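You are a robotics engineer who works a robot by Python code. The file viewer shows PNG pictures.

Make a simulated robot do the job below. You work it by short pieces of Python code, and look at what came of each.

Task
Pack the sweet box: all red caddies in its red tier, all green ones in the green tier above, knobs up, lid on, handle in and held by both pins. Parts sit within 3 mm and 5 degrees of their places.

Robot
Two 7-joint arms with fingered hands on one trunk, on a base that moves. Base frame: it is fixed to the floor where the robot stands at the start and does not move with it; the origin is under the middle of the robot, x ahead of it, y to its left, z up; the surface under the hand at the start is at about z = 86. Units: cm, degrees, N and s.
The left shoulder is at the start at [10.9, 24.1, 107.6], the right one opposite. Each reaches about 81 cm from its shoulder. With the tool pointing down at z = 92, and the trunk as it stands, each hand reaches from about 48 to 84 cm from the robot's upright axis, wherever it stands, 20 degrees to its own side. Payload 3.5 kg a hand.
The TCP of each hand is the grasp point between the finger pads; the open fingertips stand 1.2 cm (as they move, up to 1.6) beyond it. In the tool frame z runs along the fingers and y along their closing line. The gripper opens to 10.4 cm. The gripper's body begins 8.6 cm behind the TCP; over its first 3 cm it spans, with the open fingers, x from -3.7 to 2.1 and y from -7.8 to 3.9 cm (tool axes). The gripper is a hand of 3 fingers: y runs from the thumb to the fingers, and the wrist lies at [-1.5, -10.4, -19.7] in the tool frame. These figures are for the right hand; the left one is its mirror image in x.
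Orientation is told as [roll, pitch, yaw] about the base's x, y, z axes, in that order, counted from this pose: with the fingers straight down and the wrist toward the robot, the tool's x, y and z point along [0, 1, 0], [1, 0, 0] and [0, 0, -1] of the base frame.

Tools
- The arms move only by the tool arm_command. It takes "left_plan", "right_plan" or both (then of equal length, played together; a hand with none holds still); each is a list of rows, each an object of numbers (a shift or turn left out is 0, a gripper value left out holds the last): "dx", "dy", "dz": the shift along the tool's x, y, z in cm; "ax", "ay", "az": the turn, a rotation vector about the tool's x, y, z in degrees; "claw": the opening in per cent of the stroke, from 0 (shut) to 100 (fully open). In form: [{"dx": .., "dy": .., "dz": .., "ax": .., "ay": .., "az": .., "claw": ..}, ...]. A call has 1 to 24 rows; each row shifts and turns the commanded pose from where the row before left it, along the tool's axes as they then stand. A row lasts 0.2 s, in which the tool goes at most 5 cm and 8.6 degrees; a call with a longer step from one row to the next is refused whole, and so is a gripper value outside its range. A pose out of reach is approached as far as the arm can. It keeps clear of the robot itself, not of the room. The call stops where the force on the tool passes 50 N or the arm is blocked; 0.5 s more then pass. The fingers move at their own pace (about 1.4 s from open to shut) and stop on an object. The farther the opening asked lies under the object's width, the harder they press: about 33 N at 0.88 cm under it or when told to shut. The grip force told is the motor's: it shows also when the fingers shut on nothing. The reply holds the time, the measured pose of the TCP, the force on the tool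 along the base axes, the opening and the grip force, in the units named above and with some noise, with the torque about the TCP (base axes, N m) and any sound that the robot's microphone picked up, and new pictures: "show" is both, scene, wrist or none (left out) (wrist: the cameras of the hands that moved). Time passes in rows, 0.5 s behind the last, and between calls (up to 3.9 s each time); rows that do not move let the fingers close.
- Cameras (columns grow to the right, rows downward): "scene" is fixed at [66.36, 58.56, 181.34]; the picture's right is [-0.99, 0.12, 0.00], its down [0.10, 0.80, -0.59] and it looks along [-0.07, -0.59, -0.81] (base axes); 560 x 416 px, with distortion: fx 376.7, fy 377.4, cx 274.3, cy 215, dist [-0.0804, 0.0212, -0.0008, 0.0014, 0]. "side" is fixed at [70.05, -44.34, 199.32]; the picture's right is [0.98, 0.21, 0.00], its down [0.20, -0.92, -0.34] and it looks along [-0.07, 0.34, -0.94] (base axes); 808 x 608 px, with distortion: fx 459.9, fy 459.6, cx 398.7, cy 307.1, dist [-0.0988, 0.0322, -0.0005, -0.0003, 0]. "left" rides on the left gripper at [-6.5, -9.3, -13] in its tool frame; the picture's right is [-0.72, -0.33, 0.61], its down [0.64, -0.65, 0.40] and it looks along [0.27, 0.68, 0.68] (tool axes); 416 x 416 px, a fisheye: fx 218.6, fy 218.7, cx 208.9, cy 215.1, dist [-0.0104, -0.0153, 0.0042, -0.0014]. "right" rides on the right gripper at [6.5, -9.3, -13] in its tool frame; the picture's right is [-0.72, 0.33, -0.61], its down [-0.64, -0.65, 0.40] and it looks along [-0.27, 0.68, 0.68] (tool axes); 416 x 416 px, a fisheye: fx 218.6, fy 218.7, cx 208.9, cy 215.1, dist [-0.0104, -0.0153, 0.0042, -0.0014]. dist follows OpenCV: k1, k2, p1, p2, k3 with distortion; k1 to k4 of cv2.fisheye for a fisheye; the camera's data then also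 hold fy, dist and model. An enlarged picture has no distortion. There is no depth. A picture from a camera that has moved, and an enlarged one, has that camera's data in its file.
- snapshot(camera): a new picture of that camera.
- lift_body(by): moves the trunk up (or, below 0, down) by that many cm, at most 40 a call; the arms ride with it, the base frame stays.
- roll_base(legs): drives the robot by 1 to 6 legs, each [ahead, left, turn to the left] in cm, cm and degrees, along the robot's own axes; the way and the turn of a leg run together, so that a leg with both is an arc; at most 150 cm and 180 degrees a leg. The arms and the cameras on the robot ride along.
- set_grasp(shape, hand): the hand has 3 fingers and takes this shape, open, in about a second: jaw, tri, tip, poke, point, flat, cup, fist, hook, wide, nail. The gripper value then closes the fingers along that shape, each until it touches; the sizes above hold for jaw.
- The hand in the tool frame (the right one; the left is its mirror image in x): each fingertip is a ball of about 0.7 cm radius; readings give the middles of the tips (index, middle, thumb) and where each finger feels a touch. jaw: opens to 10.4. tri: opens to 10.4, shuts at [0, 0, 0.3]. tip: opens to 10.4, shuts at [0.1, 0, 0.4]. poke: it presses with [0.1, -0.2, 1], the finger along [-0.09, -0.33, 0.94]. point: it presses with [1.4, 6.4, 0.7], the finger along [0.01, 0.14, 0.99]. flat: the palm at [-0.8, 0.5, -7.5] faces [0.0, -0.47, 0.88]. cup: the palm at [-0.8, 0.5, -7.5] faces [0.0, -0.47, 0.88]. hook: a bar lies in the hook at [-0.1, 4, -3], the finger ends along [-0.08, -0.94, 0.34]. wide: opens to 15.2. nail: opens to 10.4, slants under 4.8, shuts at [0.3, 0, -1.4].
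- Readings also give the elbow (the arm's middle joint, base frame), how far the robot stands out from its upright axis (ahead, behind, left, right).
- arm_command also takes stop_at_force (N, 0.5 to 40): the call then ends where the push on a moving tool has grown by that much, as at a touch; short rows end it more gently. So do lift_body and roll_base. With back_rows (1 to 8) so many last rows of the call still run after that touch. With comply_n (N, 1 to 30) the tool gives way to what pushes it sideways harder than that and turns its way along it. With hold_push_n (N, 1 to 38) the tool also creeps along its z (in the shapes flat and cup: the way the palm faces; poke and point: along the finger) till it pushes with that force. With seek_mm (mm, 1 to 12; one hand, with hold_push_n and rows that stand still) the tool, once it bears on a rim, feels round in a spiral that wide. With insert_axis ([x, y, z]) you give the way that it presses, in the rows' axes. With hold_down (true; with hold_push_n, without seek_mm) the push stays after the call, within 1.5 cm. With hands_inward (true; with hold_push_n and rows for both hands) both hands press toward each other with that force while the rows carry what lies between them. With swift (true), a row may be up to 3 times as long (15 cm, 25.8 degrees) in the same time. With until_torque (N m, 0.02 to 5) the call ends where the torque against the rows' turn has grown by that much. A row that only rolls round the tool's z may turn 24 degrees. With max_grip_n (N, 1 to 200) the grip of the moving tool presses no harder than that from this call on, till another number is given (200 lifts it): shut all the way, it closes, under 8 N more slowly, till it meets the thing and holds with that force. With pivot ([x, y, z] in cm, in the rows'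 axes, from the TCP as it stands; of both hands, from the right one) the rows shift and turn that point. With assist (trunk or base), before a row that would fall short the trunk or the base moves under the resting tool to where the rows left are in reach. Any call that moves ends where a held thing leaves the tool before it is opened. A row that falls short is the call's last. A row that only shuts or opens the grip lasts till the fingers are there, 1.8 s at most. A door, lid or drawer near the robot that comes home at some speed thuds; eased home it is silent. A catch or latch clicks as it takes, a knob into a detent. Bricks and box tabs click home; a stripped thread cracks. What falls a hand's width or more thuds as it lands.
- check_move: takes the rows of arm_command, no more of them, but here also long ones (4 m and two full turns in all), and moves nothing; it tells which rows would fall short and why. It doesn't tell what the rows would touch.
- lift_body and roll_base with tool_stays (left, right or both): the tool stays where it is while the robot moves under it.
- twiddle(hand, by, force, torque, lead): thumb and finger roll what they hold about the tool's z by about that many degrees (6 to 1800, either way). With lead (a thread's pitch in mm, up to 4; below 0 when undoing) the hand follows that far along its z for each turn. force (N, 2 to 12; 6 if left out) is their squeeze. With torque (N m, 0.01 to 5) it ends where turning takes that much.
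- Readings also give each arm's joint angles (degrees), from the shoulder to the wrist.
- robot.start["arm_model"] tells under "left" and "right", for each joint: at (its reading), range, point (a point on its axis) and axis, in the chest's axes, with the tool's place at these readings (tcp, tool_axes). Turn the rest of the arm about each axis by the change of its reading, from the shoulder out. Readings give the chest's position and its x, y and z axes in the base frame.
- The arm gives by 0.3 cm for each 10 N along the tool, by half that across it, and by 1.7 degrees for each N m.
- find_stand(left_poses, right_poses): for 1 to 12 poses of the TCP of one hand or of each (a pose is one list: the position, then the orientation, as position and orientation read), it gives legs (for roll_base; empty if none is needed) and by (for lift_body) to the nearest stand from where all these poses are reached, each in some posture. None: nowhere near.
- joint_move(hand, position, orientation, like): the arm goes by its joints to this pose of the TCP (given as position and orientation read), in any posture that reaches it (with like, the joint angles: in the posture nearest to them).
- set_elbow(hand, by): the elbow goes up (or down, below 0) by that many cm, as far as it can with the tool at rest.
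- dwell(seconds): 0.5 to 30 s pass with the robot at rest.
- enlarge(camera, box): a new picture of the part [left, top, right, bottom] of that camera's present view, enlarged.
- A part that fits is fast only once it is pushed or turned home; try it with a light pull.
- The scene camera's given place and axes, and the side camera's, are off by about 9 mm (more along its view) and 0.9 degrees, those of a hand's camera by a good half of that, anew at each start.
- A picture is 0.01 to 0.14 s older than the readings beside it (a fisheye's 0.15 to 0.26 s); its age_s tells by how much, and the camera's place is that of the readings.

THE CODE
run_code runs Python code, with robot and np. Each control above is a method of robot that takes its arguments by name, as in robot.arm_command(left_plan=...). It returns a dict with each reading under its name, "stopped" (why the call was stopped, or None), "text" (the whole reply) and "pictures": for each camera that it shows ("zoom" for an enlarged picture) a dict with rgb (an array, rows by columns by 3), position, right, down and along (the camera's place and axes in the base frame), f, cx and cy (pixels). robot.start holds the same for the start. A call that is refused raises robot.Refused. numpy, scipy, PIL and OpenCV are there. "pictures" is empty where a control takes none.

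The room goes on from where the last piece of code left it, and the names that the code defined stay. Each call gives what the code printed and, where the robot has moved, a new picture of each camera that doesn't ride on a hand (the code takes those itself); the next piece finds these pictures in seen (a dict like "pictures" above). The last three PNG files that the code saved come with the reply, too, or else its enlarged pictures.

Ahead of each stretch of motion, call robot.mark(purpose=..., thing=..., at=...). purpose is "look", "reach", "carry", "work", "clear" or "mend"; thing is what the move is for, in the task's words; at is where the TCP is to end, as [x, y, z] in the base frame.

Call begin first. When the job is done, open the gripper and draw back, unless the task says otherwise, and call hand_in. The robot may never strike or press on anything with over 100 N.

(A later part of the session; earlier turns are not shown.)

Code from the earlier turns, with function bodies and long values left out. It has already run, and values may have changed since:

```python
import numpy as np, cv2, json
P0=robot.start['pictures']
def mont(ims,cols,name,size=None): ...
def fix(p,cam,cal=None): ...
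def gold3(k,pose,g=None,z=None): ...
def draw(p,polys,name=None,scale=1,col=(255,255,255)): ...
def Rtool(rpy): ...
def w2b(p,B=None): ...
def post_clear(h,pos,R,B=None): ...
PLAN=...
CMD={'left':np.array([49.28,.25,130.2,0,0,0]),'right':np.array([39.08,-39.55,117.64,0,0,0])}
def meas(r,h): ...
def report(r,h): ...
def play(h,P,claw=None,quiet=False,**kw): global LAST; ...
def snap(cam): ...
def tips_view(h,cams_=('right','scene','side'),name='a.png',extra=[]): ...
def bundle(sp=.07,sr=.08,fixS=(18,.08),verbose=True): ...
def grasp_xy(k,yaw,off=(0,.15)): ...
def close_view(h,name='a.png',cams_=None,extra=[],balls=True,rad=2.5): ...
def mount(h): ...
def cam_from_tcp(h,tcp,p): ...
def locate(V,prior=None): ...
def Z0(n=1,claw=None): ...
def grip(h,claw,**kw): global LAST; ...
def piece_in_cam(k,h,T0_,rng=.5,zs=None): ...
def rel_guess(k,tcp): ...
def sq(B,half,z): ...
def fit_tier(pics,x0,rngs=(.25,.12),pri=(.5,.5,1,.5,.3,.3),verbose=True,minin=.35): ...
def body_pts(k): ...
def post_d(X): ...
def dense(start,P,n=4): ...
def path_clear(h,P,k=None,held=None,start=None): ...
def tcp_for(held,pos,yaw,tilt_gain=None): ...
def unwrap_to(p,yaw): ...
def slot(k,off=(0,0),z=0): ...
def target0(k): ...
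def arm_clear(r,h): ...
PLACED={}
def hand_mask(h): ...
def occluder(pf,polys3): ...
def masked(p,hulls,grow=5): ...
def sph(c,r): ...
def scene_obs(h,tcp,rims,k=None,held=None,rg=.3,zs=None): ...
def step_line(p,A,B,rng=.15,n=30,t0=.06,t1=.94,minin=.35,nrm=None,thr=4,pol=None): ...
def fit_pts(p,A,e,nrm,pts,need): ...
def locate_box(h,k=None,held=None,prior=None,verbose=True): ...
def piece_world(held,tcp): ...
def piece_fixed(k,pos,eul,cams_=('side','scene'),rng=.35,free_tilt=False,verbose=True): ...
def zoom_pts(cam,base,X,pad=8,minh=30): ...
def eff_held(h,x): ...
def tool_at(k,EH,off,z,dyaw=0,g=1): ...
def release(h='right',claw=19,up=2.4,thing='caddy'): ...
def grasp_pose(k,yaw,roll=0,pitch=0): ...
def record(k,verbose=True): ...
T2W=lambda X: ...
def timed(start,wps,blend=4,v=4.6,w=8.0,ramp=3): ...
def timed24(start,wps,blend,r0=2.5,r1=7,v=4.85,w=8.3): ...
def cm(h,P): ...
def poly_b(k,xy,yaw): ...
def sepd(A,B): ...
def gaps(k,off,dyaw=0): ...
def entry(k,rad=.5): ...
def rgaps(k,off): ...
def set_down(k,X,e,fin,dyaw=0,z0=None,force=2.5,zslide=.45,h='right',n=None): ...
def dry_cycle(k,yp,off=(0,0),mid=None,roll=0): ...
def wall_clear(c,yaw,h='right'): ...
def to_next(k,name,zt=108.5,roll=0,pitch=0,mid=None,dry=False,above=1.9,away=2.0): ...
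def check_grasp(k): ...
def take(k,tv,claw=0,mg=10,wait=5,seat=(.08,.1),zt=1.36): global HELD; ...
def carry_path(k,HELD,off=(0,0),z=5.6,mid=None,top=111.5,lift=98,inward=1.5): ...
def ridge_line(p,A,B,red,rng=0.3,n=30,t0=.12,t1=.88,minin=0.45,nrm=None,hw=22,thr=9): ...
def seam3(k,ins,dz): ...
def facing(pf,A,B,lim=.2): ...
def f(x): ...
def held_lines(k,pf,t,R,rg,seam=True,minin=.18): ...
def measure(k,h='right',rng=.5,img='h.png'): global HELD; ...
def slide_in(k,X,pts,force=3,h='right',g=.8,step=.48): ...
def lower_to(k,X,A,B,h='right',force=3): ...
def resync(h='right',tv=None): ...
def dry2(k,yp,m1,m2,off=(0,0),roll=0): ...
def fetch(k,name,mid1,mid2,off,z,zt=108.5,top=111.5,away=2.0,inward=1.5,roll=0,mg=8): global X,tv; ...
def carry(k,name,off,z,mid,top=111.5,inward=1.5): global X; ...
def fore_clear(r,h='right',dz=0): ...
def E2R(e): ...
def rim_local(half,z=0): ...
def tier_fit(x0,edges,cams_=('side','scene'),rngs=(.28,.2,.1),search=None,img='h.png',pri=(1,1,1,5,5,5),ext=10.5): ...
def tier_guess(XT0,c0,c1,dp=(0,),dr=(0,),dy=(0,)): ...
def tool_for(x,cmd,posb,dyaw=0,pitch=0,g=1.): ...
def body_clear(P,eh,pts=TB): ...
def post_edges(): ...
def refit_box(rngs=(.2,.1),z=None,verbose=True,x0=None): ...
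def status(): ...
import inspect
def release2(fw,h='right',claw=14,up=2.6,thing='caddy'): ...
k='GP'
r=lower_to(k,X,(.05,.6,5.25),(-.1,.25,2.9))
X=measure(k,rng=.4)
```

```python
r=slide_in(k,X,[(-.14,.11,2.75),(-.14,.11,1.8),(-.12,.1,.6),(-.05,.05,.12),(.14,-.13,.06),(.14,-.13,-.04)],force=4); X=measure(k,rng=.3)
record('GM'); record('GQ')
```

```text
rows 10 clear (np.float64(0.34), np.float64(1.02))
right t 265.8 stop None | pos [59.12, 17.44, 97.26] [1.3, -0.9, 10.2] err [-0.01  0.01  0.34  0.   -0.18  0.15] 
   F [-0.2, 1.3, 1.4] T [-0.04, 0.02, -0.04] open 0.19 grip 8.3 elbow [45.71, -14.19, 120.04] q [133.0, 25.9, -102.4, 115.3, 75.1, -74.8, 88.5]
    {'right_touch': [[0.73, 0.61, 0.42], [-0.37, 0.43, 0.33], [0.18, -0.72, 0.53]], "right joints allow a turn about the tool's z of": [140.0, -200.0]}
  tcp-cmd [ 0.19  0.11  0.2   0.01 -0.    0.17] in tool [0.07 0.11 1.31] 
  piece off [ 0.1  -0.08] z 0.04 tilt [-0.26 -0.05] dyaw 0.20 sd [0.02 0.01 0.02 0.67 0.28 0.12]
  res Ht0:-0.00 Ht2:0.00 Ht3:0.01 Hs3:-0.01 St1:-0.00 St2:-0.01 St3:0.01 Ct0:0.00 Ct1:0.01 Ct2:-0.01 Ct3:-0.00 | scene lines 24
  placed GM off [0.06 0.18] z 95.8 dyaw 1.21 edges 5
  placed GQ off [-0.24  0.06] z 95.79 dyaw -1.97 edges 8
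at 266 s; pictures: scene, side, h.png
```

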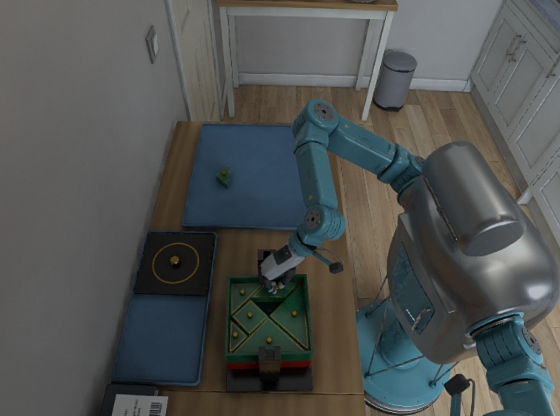

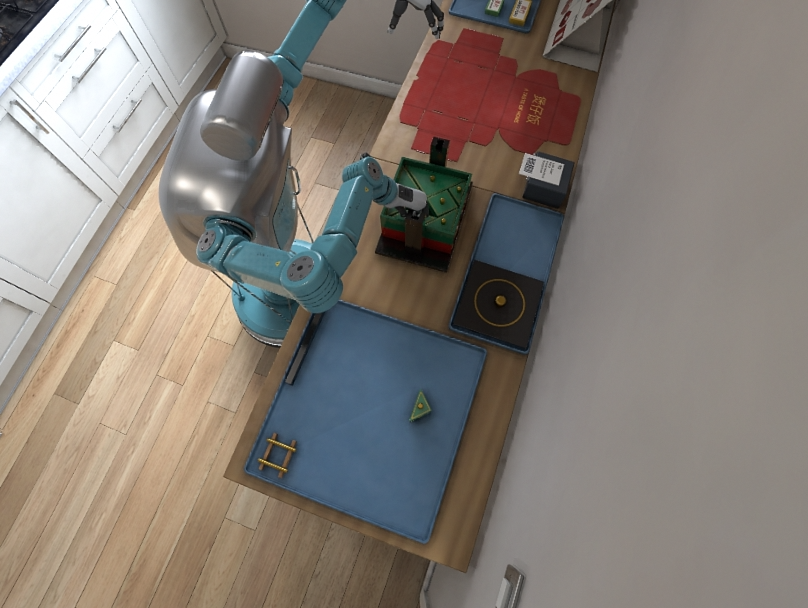

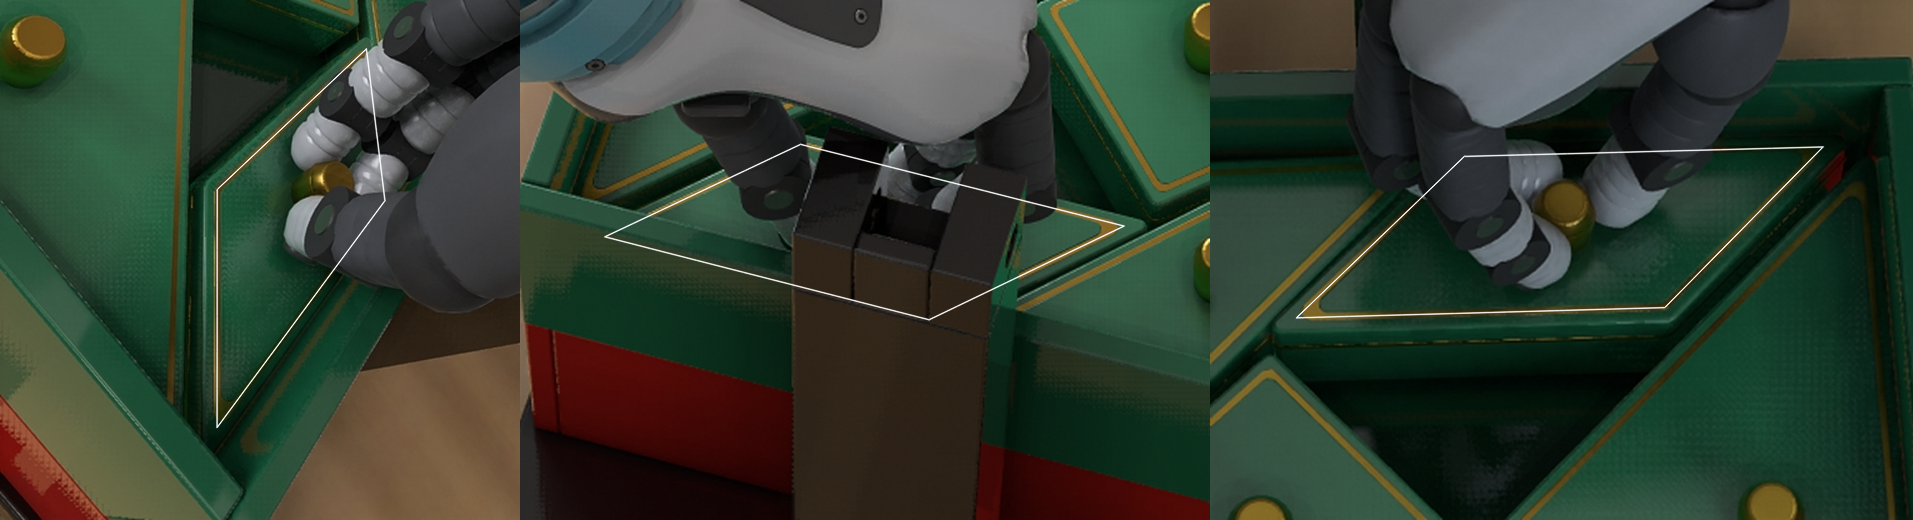

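```python
PLACED[k]=(np.r_[X[:2],X[5]],95.77)
c=CMD['right'].copy(); robot.mark(purpose='clear',thing='green parallelogram caddy',at=[float(c[0]),float(c[1]+.3),float(c[2]+2.6)])
u=np.array([0,0,2.6,0,0,0]); r=play('right',[c,c,c+u*.15,c+u*.55,c+u+[0,.3,0,0,0,0]],claw=14)
record('GP')
k='GS2'; print(entry(k,.8),rgaps(k,(0,0)))
for yp in (-70,-60,-50,-40,-30,-20):
    dry2(k,yp,[[66,2,110,.5]],[[66,2,111,.7]],off=(0,0))
PLAN[k]=PLAN[k][:2]+(-50,)
```

```text
right t 268.0 stop None | pos [59.04, 17.66, 99.6] [1.3, -0.9, 10.2] err [-0.09 -0.07  0.08  0.   -0.18  0.15] 
   F [-0.7, 0.4, -0.5] T [0.0, 0.0, -0.01] open 1.47 grip 0.1 elbow [45.64, -13.99, 121.15] q [134.9, 25.7, -100.0, 113.2, 78.8, -76.5, 85.8]
    {"right joints allow a turn about the tool's z of": [130.0, -160.0]}
  placed GP off [ 0.12 -0.09] z 95.79 dyaw 0.09 edges 7
(array([-0.2, -0.1]), np.float64(0.22)) {'GL1': 0.38, 'GL2': 0.31, 'GQ': 0.01, 'GM': 0.33, 'GP': 0.32}
GS2 -70 -> 23 post 2.3 wall 4.22 every row is in reach
GS2 -60 -> 33 post 1.8 wall 3.94 every row is in reach
GS2 -50 -> 43 post 1.48 wall 3.7 every row is in reach
GS2 -40 -> 53 post 1.35 wall 3.5 every row is in reach
GS2 -30 -> 63 post 1.3 wall 3.36 every row is in reach
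GS2 -20 -> 73 post 1.29 wall 3.27 every row is in reach
at 268 s; pictures: scene, side, 1817_zoom.png, 1818_zoom.png
```

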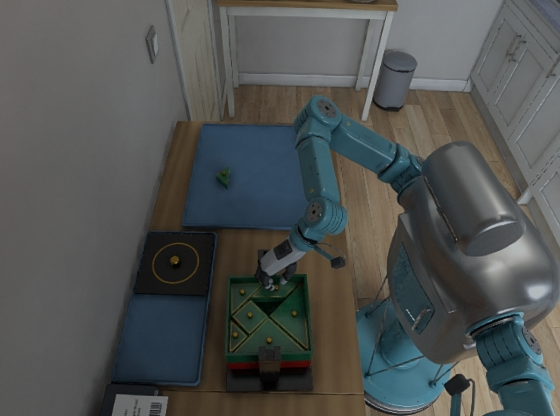

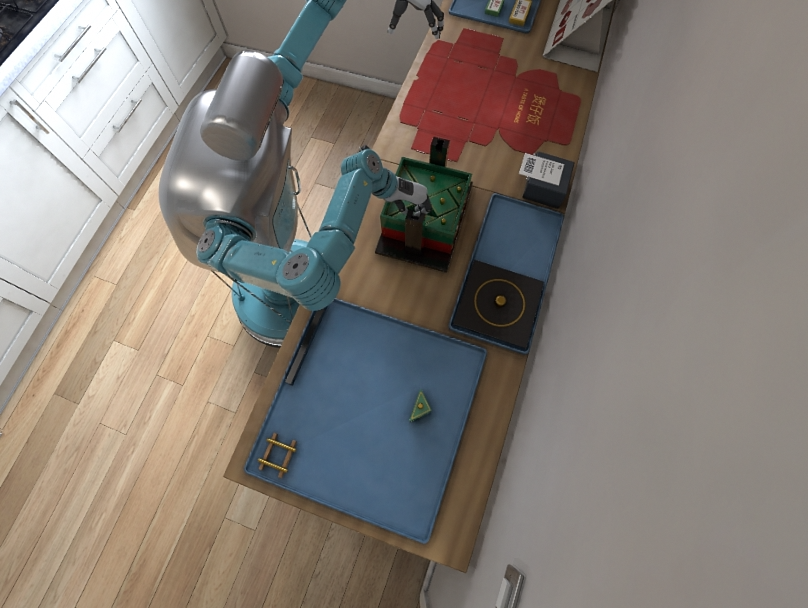

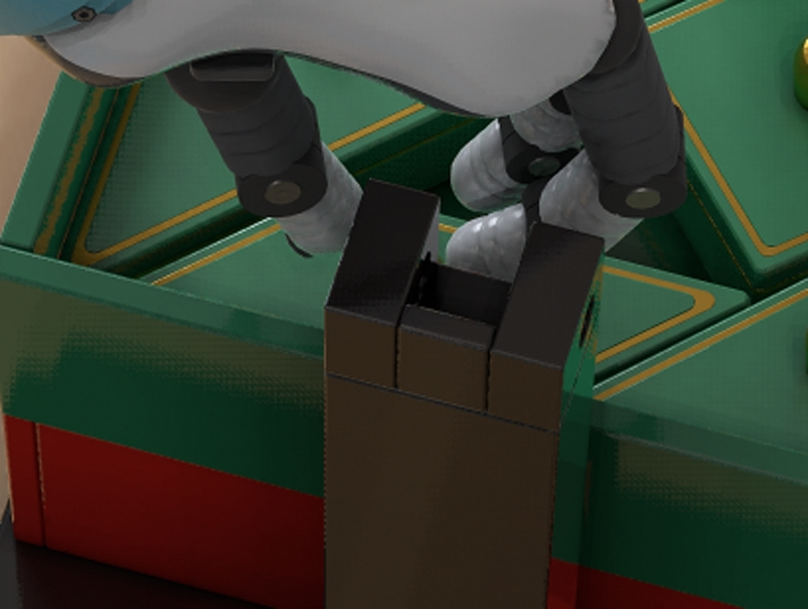

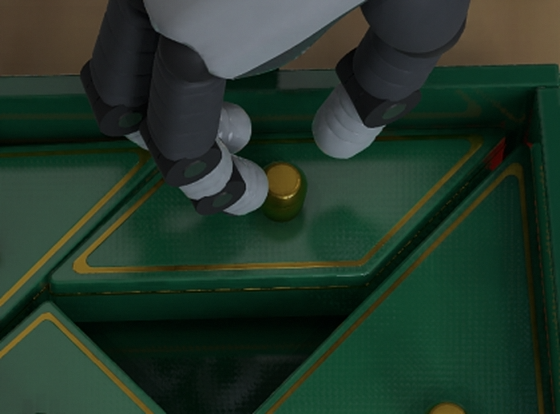

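```python
k='GS2'; PLAN[k]=PLAN[k][:2]+(-60,)
fetch(k,'small green caddy',[[66,2,110,0,0,-20]],[[67,2,111,.62]],off=(-.2,-.1),z=4.3,away=3.5,inward=2)
```

```text
rows 17 clear 1.49 every row is in reach
right t 271.7 stop None | pos [70.38, -28.38, 92.59] [-0.1, -0.2, -59.9] err [-0.05 -0.05  0.24 -0.1  -0.2   0.1 ] 
   F [0.3, 0.1, 0.1] T [0.01, 0.01, 0.01] open 2.45 grip 0.0 elbow [37.46, -29.49, 113.62] q [128.9, 61.6, -117.6, 85.3, 64.6, -83.7, 88.9]
    {"right joints allow a turn about the tool's z of": [70.0, -120.0]}
box moved [ 0.    0.   -0.01]
  placed GL1 off [-0.04  0.15] z 95.8 dyaw -0.1 edges 5
  placed GL2 off [-0.09 -0.01] z 95.79 dyaw -0.01 edges 6
  placed GS1 off [0.05 0.26] z 95.79 dyaw -0.42 edges 6
  placed GQ off [-0.25  0.06] z 95.79 dyaw -1.96 edges 8
  placed GM off [0.07 0.16] z 95.8 dyaw 1.3 edges 5
  placed GP off [ 0.12 -0.09] z 95.79 dyaw 0.12 edges 7
  visual tcp - cmd [ 0.14 -0.1   0.22 -0.08 -0.11  0.13] rms 0.33 n 3 knob in tool [ 0.16 -0.    3.48]
right t 274.3 stop None | pos [70.47, -28.28, 90.42] [0.0, -0.2, -59.9] err [ 0.02 -0.07  0.11  0.   -0.2   0.1 ] 
   F [-0.2, 0.0, -0.4] T [0.02, 0.02, -0.04] open 0.49 grip 5.7 elbow [37.62, -29.6, 113.05] q [126.3, 61.8, -117.7, 85.9, 63.4, -81.9, 91.0]
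    {'left_mean force': [-0.08, 0.3, -0.22], 'right_mean force': [-0.22, 0.24, 0.85], 'right_touch': [[0.58, 0.94, 0.4], [-0.36, 0.58, 0.34], [0.22, -0.55, 0.34]], "right joints allow a turn about the tool's z of": [70.0, -120.0]}
   tips [[0.85, 1.31, 0.3], [-0.93, 0.94, 0.4], [0.08, -0.91, 0.33]]
  in-hand GS2 edges [0, 1, 2] t [0.07 0.35 1.37] change [-0.01  0.25  0.01 -0.59 -0.2  -0.2 ] sd [0.03 0.05 0.08 0.76 0.91 0.33] rms 0.26
hover [ 61.25  20.9  101.41   0.05   0.19  32.71] rows 19 clear (np.float64(3.93), np.float64(2.67)) every row is in reach
right t 278.5 stop None | pos [61.33, 20.85, 101.61] [0.1, 0.2, 32.7] err [ 0.08 -0.05  0.2   0.05  0.01 -0.01] 
   F [-0.1, 0.3, -0.7] T [0.01, -0.02, -0.01] open 0.36 grip 8.1 elbow [46.56, -13.04, 119.83] q [129.3, 24.5, -95.4, 101.7, 84.3, -67.1, 54.5]
    {'right_touch': [[0.6, 0.9, 0.3], [-0.39, 0.57, 0.35], [0.05, -0.4, 0.31]], "right joints allow a turn about the tool's z of": [120.0, -120.0]}
  tcp-cmd [ 0.2   0.04  0.27  0.03 -0.04  0.16] in tool [0.   0.36 1.38] 
  piece off [-0.16 -0.17] z 4.54 tilt [-2.34 -1.07] dyaw 0.89 sd [0.02 0.01 0.02 1.01 0.44 0.25]
  res Ht0:-0.00 Ht1:0.02 Ht2:0.00 Hs2:-0.02 St0:0.01 St1:-0.02 St2:-0.00 Ct0:0.01 Ct2:0.03 | scene lines 26
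[-0.2 -0.1] 0.22 {'GL1': 0.52, 'GL2': 0.23, 'GQ': 0.22, 'GM': 0.43, 'GP': 0.22}
at 278 s; pictures: scene, side, h.png
```

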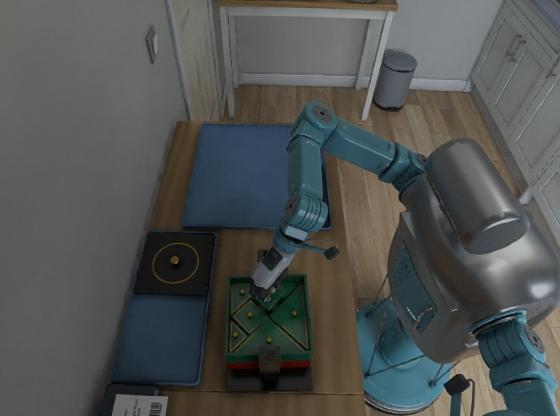

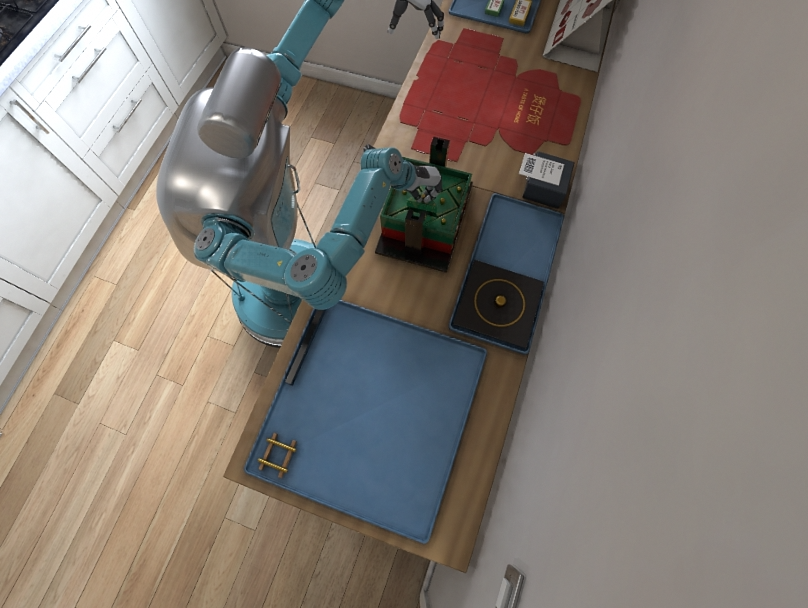

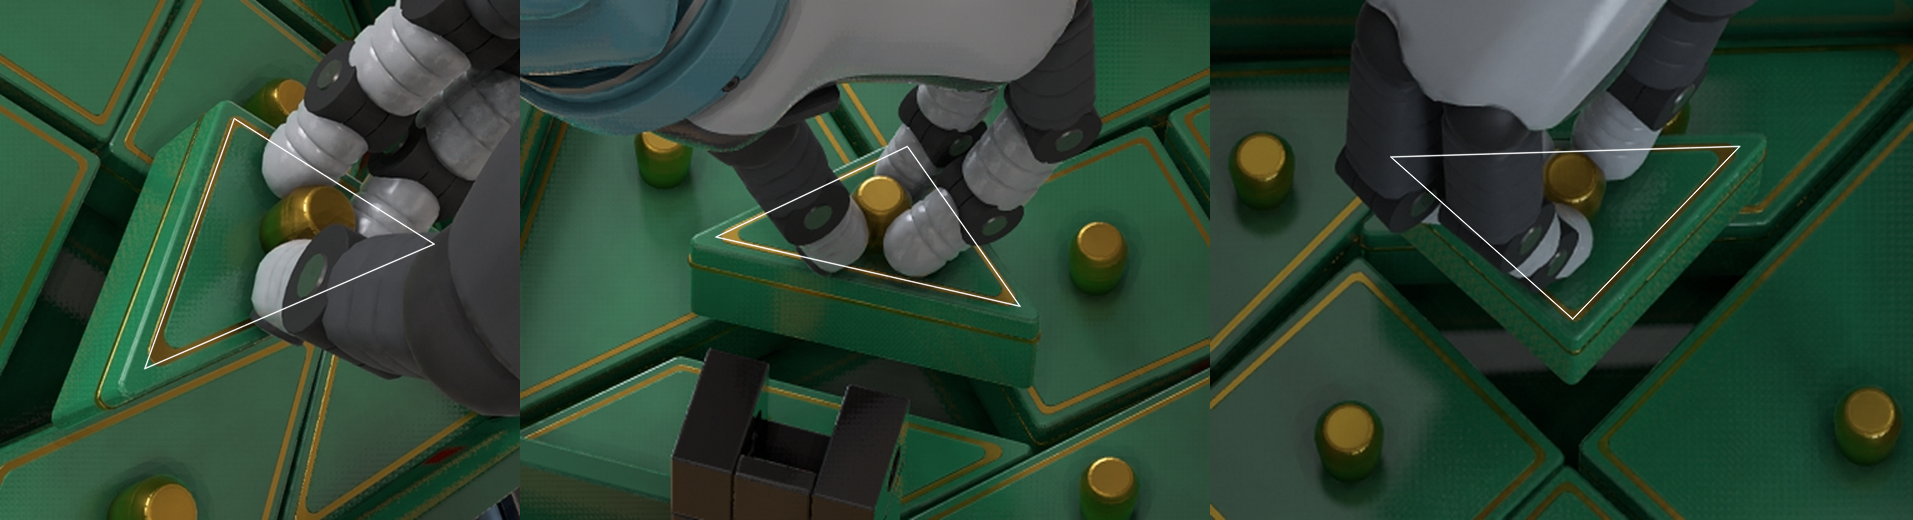

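```python
r=slide_in(k,X,[(-.2,-.1,3.3),(-.2,-.1,2.2),(-.18,-.1,.6),(-.05,-.06,.12),(.17,0,.06),(.17,0,-.04)],force=4); X=measure(k,rng=.3)
record('GQ')
```

```text
rows 14 clear (np.float64(1.25), np.float64(5.38))
right t 281.5 stop None | pos [61.59, 21.05, 97.1] [2.2, -0.1, 31.7] err [-0.02  0.04  0.27  0.15  0.19 -0.13] 
   F [0.8, -0.6, 1.6] T [0.01, 0.01, -0.05] open 0.36 grip 8.4 elbow [47.29, -13.46, 117.69] q [124.2, 25.5, -98.3, 104.5, 77.7, -62.5, 59.5]
    {'right_touch': [[0.58, 1.02, 0.5], [-0.42, 0.6, 0.42], [0.09, -0.37, 0.39]], "right joints allow a turn about the tool's z of": [130.0, -120.0]}
  tcp-cmd [0.13 0.04 0.27 0.03 0.24 0.01] in tool [0.08 0.35 1.31] 
  piece off [0.03 0.06] z 0.03 tilt [0.22 0.78] dyaw 0.66 sd [0.02 0.01 0.02 0.72 0.7  0.24]
  res Ht0:0.00 Ht1:-0.00 Ht2:0.01 Hs2:-0.01 St0:-0.01 St1:0.01 St2:-0.00 Ct0:0.00 Ct2:0.01 | scene lines 24
  placed GQ off [-0.17  0.12] z 95.79 dyaw -1.03 edges 7
at 282 s; pictures: scene, side, h.png
```

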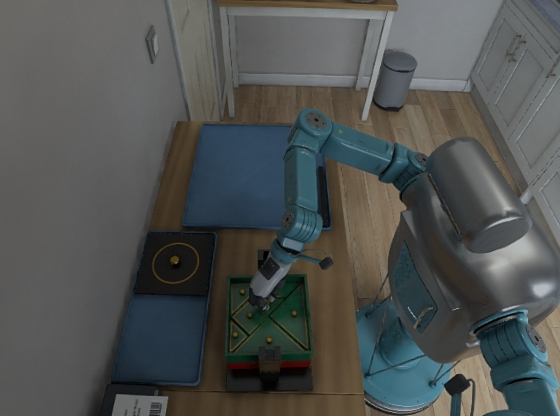

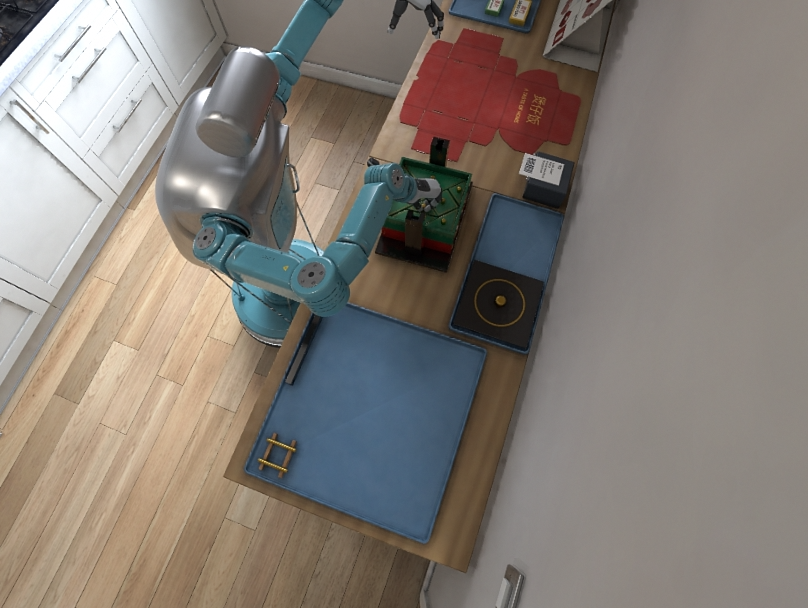

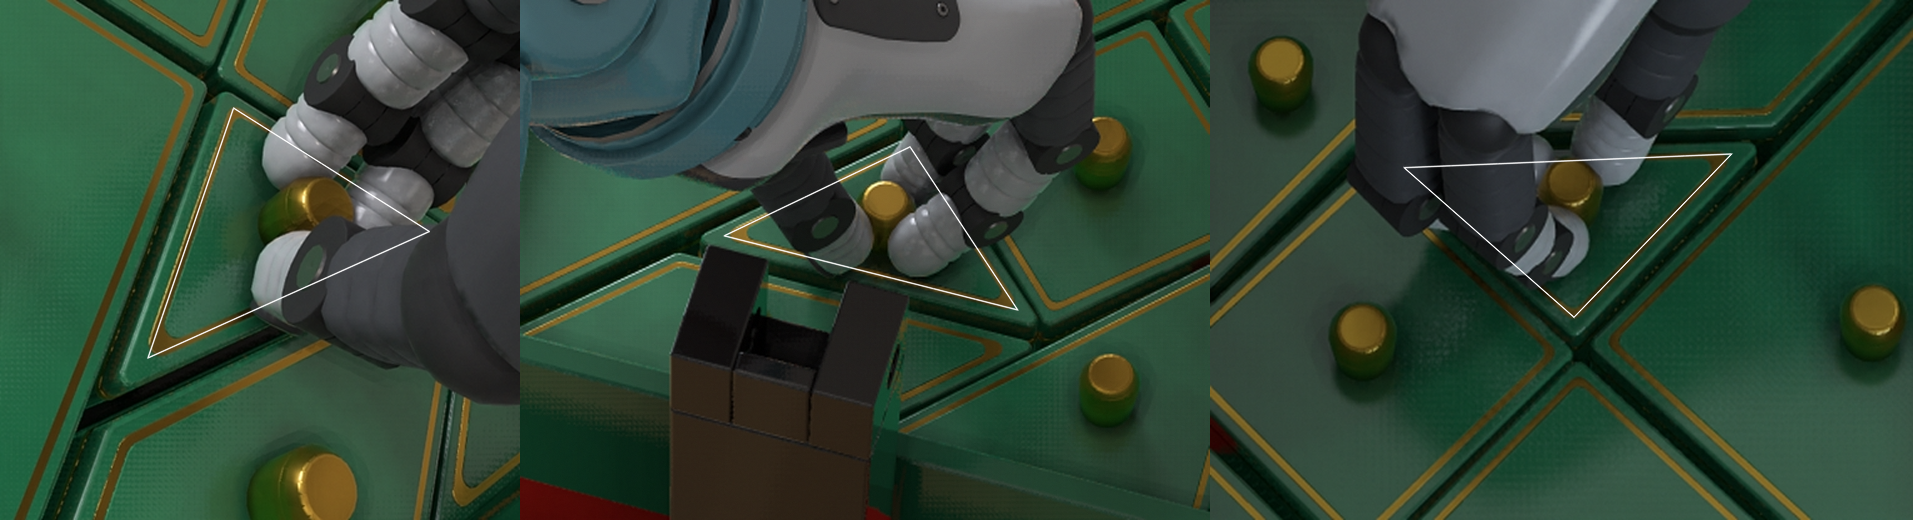

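```python
PLACED[k]=(np.r_[X[:2],X[5]],95.77)
r=release2(.13,thing='small green caddy'); report(r,'right'); print(r['right_fingertips'])
record('GS2'); record('GQ'); record('GS1')
kn=PLACED['GS1'][0][:2]
for yw in (65,75,85):
    R=Rtool([0,0,yw]); p=np.r_[kn,97.2]-R@[-1.0,.1,0]
    print(yw,w2b(p),wall_clear(w2b(p)[0,:2],yw),post_clear('right',p,R),cm('right',np.array([np.r_[p[:2],99.7,0,0,yw],np.r_[p,0,0,yw]])))
```

```text
right t 283.9 stop None | pos [61.68, 21.02, 99.67] [2.2, -0.1, 31.8] err [-0.04 -0.06  0.24  0.15  0.19 -0.03] 
   F [-0.1, -0.3, 0.7] T [0.01, 0.02, 0.03] open 1.47 grip 0.0 elbow [46.82, -13.47, 118.83] q [126.3, 25.1, -97.1, 102.4, 81.3, -63.8, 57.0]
    {"right joints allow a turn about the tool's z of": [130.0, -120.0]}
[[0.92, 1.44, 0.37], [-0.93, 1.48, 0.38], [0.0, -1.4, 0.28]]
  placed GS2 off [0.1  0.14] z 95.79 dyaw -0.81 edges 6
  placed GQ off [-0.15  0.13] z 95.79 dyaw -0.89 edges 7
  placed GS1 off [0.05 0.25] z 95.81 dyaw -0.42 edges 6
65 [[ 6.6   5.01 97.2 ]] -0.08649789259122431 3.9600990411030574 every row is in reach
75 [[ 6.58  4.84 97.2 ]] 0.2945178041057741 3.4991777088418523 every row is in reach
85 [[ 6.58  4.66 97.2 ]] 0.6918772671202149 3.1697152863828943 every row is in reach
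at 284 s; pictures: scene, side, 1930_zoom.png, 1931_zoom.png, 1932_zoom.png
```

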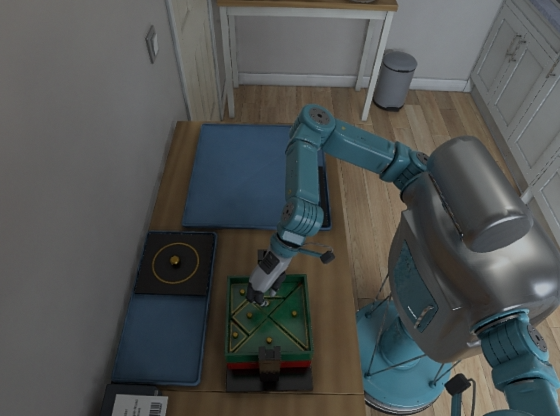

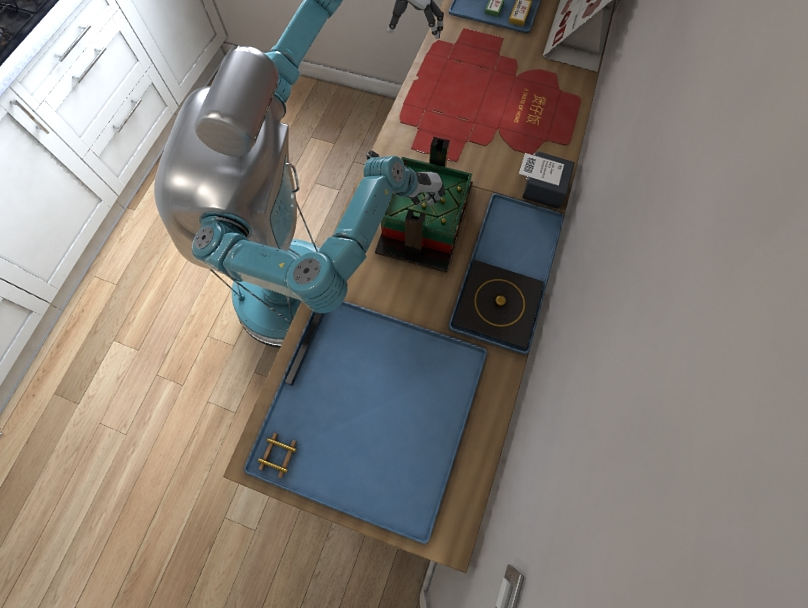

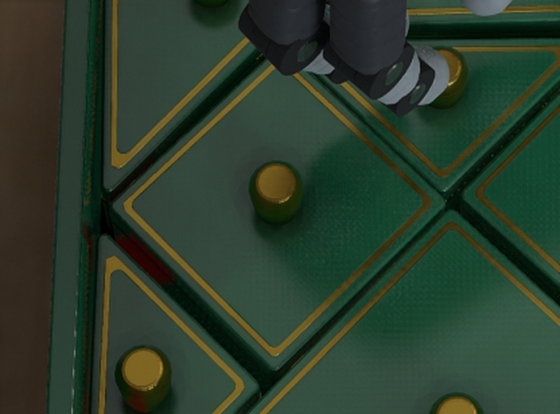

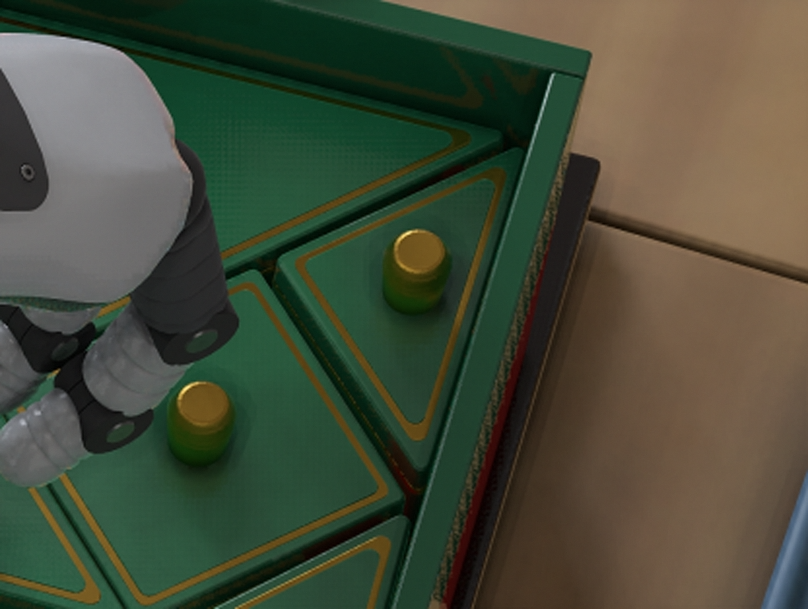

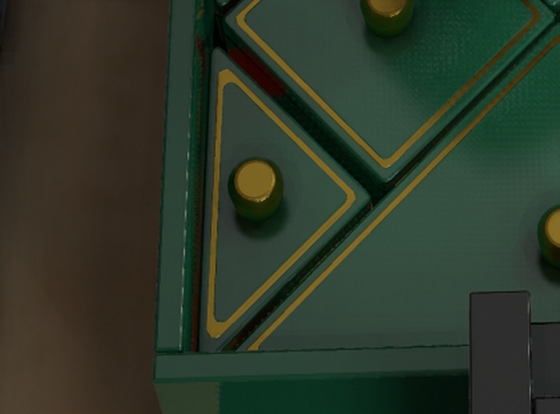

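```python
yw=82; R=Rtool([0,0,yw]); pN=np.r_[kn,97.25]-R@[-.95,.1,0]-[.15,0,.2]
robot.mark(purpose='mend',thing='small green caddy',at=[float(v) for v in pN])
c=CMD['right']; P=timed(c,[[(c[0]+pN[0])/2,(c[1]+pN[1])/2,100.6,1,0,(c[5]+yw)/2],[pN[0],pN[1],99.2,0,0,yw]],blend=4,ramp=(2,3))
print(len(P),cm('right',P),path_clear('right',P))
r=play('right',P,claw=20); print(r['right_fingertips'],fore_clear(r,dz=-2))
close_view('right','a.png')
```

```text
9 every row is in reach (np.float64(2.93), None)
right t 286.0 stop None | pos [69.07, 28.36, 99.46] [0.1, -0.2, 81.7] err [-0.01 -0.02  0.26  0.1  -0.2  -0.3 ] 
   F [0.4, 0.0, 0.3] T [-0.01, 0.02, -0.01] open 2.16 grip 0.1 elbow [49.47, -1.0, 112.28] q [112.8, 1.5, -79.4, 45.5, 108.4, -72.1, -32.9]
    {"right joints allow a turn about the tool's z of": [120.0, -10.0]}
[[0.97, 1.67, 0.4], [-0.82, 1.77, 0.36], [0.04, -1.85, 0.36]] 5.12
at 286 s; pictures: scene, side, a.png
```

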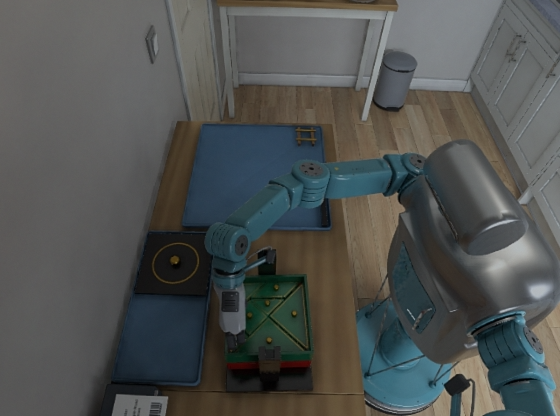

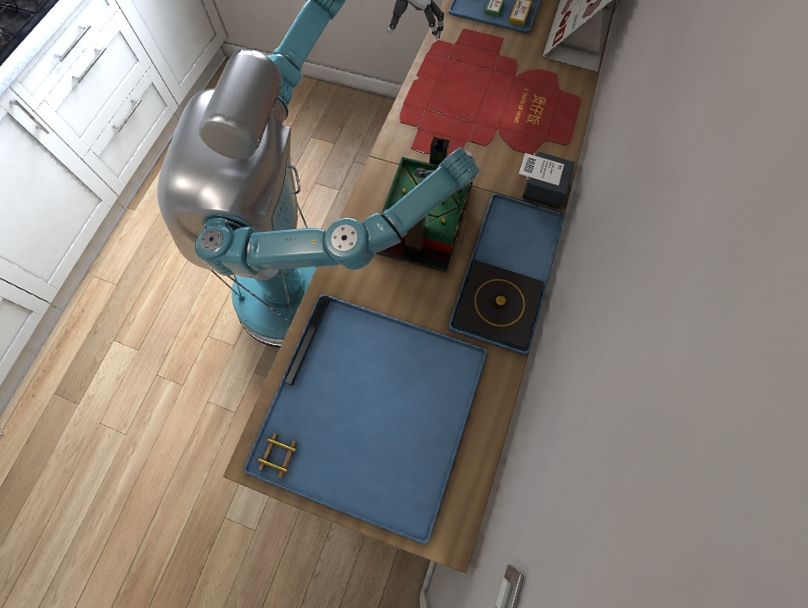

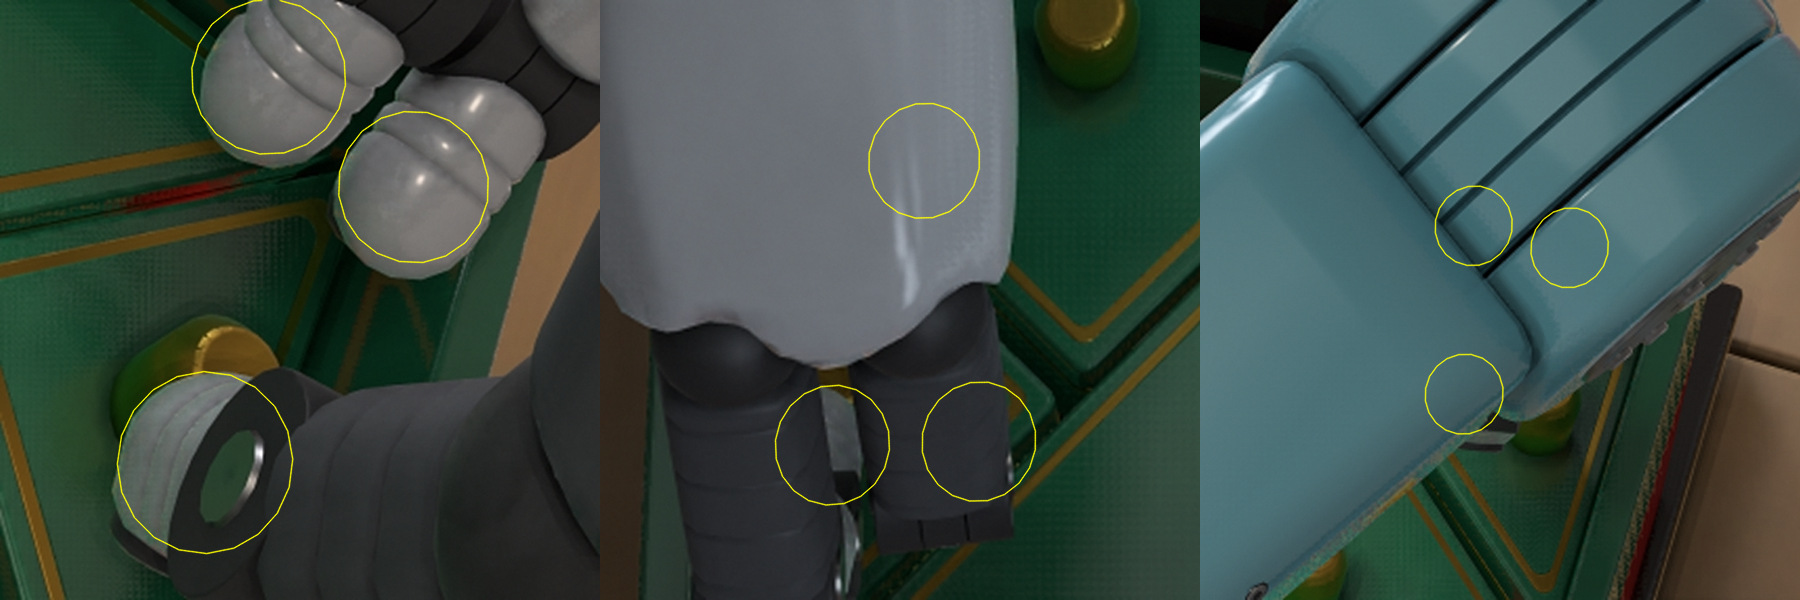

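```python
tv=locate_box('right'); b=tv-CMD['right']; R=Rtool(tv[3:])
print('knob in tool',R.T@(np.r_[kn,96.9]-tv[:3]))
def tp(yk,z): return np.r_[np.r_[kn,z]-R@[-.9,yk,0]-b[:3],CMD['right'][3:]]
a0=tp(.08,98.4); a1=tp(.08,97.25); a2=tp(.68,97.25)
P=np.array([a0,(a0+a1)/2+[0,0,-.1,0,0,0],a1,a1+(a2-a1)*.5,a1+(a2-a1)*.85,a2])
r=play('right',P,stop_at_force=4)
tv=locate_box('right'); 
ps,z=PLACED['GS1']; zz=zoom_pts('right',snap('right'),gold3('GS1',ps,z=z),pad=10); pf=cam_from_tcp('right',tv,zz)
pos,yaw,_=slot('GS1'); draw(pf,[gold3('GS1',np.r_[pos[:2],yaw],z=z)],'a.png',scale=2)
```

```text
located [69.19 28.23 99.39  0.16 -0.1  81.79] minus cmd [ 0.11 -0.15  0.19  0.16 -0.1  -0.21] sd [0.01 0.01 0.02 0.11 0.09 0.04] 
   res [('rim', 0, -0.03), ('rim', 1, 0.02), ('rim', 1, 0.02), ('rim', 2, 0.02), ('rim', 2, 0.04), ('rim', 2, -0.0), ('rim', 3, -0.03), ('rim', 3, 0.03), ('GL1', 0, -0.01), ('GL1', 1, 0.01), ('GL1', 2, 0.01), ('GL2', 0, 0.01), ('GL2', 1, -0.01), ('GL2', 2, -0.01), ('GS1', 1, -0.01), ('GS1', 2, 0.01), ('GQ', 0, -0.0), ('GQ', 1, -0.0), ('GQ', 2, 0.01), ('GQ', 3, 0.01), ('GM', 0, 0.01), ('GM', 1, -0.01), ('GM', 2, 0.0), ('GP', 0, -0.01), ('GP', 1, -0.01), ('GP', 2, 0.0), ('GP', 3, 0.0), ('GS2', 0, 0.0), ('GS2', 1, -0.0), ('GS2', 2, -0.0)]
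knob in tool [-0.97  0.25  2.49]
right t 287.8 stop None | pos [69.0, 27.89, 97.25] [0.0, -0.2, 82.1] err [-0.09 -0.06  0.19  0.   -0.2   0.1 ] 
   F [-0.5, 0.3, 0.7] T [0.05, -0.04, -0.01] open 2.17 grip 0.1 elbow [49.93, -2.15, 111.94] q [112.1, 3.9, -82.9, 49.3, 110.4, -68.9, -33.0]
    {"right joints allow a turn about the tool's z of": [120.0, -10.0]}
  located [69.31 27.91 97.21 -0.04 -0.1  82.23] minus cmd [ 0.22 -0.04  0.15 -0.04 -0.1   0.23] sd [0.01 0.01 0.01 0.09 0.08 0.04] 
   res [('rim', 0, 0.02), ('rim', 0, -0.06), ('rim', 1, 0.01), ('rim', 1, 0.01), ('rim', 2, 0.02), ('rim', 2, 0.02), ('rim', 3, -0.03), ('rim', 3, 0.04), ('GL1', 0, -0.0), ('GL1', 1, -0.0), ('GL1', 2, 0.01), ('GL2', 0, 0.01), ('GL2', 1, -0.01), ('GL2', 2, -0.01), ('GS1', 2, 0.09), ('GQ', 0, -0.0), ('GQ', 1, -0.0), ('GQ', 2, 0.01), ('GQ', 3, 0.0), ('GM', 0, 0.0), ('GM', 1, -0.0), ('GM', 2, 0.0), ('GP', 0, -0.01), ('GP', 1, -0.01), ('GP', 2, 0.0), ('GP', 3, 0.0), ('GS2', 0, 0.0), ('GS2', 1, 0.0), ('GS2', 2, -0.0)]
at 288 s; pictures: scene, side, a.png
```

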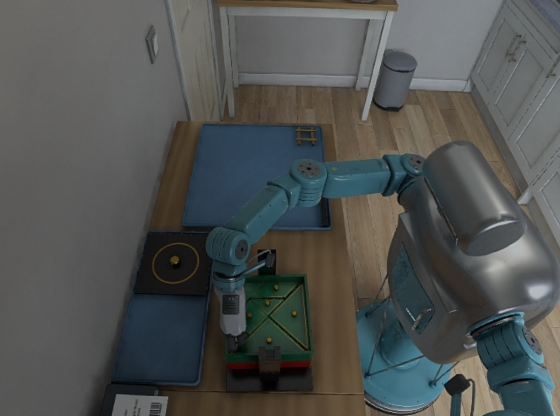

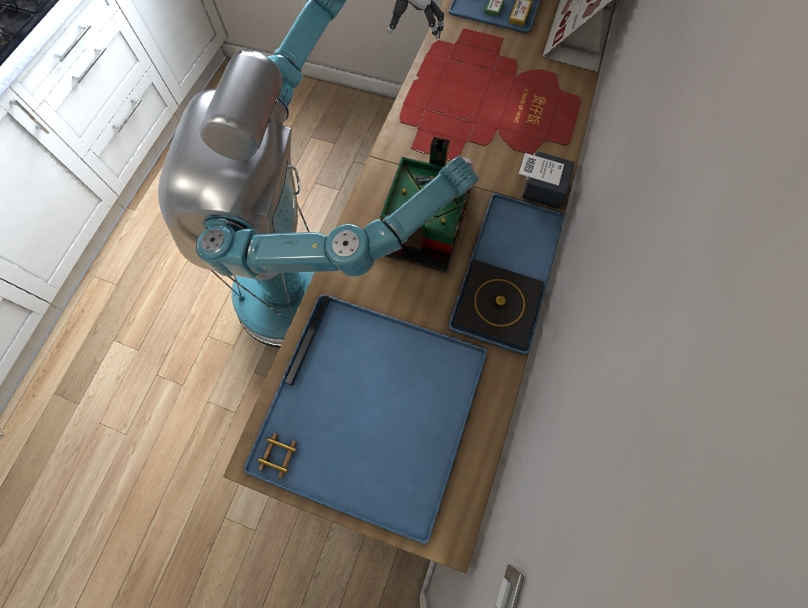

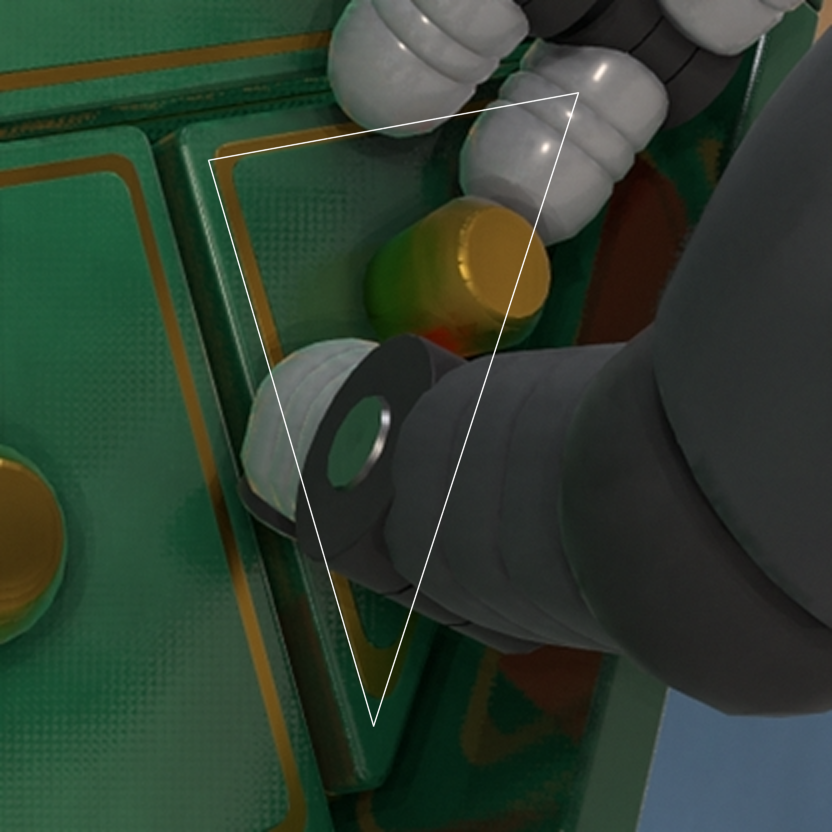

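```python
ZL={}
for c in ('side','scene'):
    ZL[c,'lid']=fix(zoom_pts(c,P0[c],sq([85.9,2.4,-8],10,87.7),pad=3),c)
    ZL[c,'knob']=fix(zoom_pts(c,P0[c],sq([85.9,2.4,-8],3,88.7),pad=2),c)
mont([ZL['side','lid']['rgb'],ZL['side','knob']['rgb']],2,'a.png')
mont([ZL['scene','lid']['rgb'],ZL['scene','knob']['rgb']],2,'b.png',size=(840,624))
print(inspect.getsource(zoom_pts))
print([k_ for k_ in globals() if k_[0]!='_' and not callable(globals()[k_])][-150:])
```

```text
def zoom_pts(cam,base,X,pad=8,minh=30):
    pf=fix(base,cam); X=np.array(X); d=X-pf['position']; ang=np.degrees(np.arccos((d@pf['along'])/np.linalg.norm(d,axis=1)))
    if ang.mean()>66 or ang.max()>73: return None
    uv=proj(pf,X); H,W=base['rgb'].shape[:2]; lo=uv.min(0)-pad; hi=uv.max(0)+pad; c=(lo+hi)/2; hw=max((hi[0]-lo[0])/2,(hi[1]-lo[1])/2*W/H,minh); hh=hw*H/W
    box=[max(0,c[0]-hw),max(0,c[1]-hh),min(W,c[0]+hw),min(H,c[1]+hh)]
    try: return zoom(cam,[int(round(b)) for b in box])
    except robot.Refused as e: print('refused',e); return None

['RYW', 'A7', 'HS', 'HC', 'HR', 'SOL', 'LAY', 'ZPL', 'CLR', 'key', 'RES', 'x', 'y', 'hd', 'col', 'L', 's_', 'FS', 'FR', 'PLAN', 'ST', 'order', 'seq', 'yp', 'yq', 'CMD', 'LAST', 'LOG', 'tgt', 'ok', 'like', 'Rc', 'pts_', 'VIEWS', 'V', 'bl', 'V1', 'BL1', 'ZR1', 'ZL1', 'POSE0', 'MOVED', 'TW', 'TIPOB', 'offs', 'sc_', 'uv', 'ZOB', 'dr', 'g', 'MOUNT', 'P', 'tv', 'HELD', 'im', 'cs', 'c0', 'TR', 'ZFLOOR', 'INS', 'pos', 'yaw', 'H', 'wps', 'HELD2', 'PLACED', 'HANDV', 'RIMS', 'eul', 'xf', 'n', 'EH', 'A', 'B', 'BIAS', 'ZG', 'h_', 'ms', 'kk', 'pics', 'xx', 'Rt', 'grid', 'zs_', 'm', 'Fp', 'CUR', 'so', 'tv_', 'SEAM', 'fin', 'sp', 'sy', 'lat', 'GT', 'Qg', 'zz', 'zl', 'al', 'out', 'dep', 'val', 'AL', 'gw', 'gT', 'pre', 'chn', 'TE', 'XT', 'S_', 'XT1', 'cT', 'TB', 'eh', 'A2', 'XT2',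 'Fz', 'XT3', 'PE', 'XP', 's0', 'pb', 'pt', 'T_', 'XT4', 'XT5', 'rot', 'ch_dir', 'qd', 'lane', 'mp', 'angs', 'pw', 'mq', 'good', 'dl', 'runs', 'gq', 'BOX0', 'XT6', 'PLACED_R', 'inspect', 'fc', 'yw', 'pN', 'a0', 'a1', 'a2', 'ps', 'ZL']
at 288 s; pictures: a.png, b.png
```

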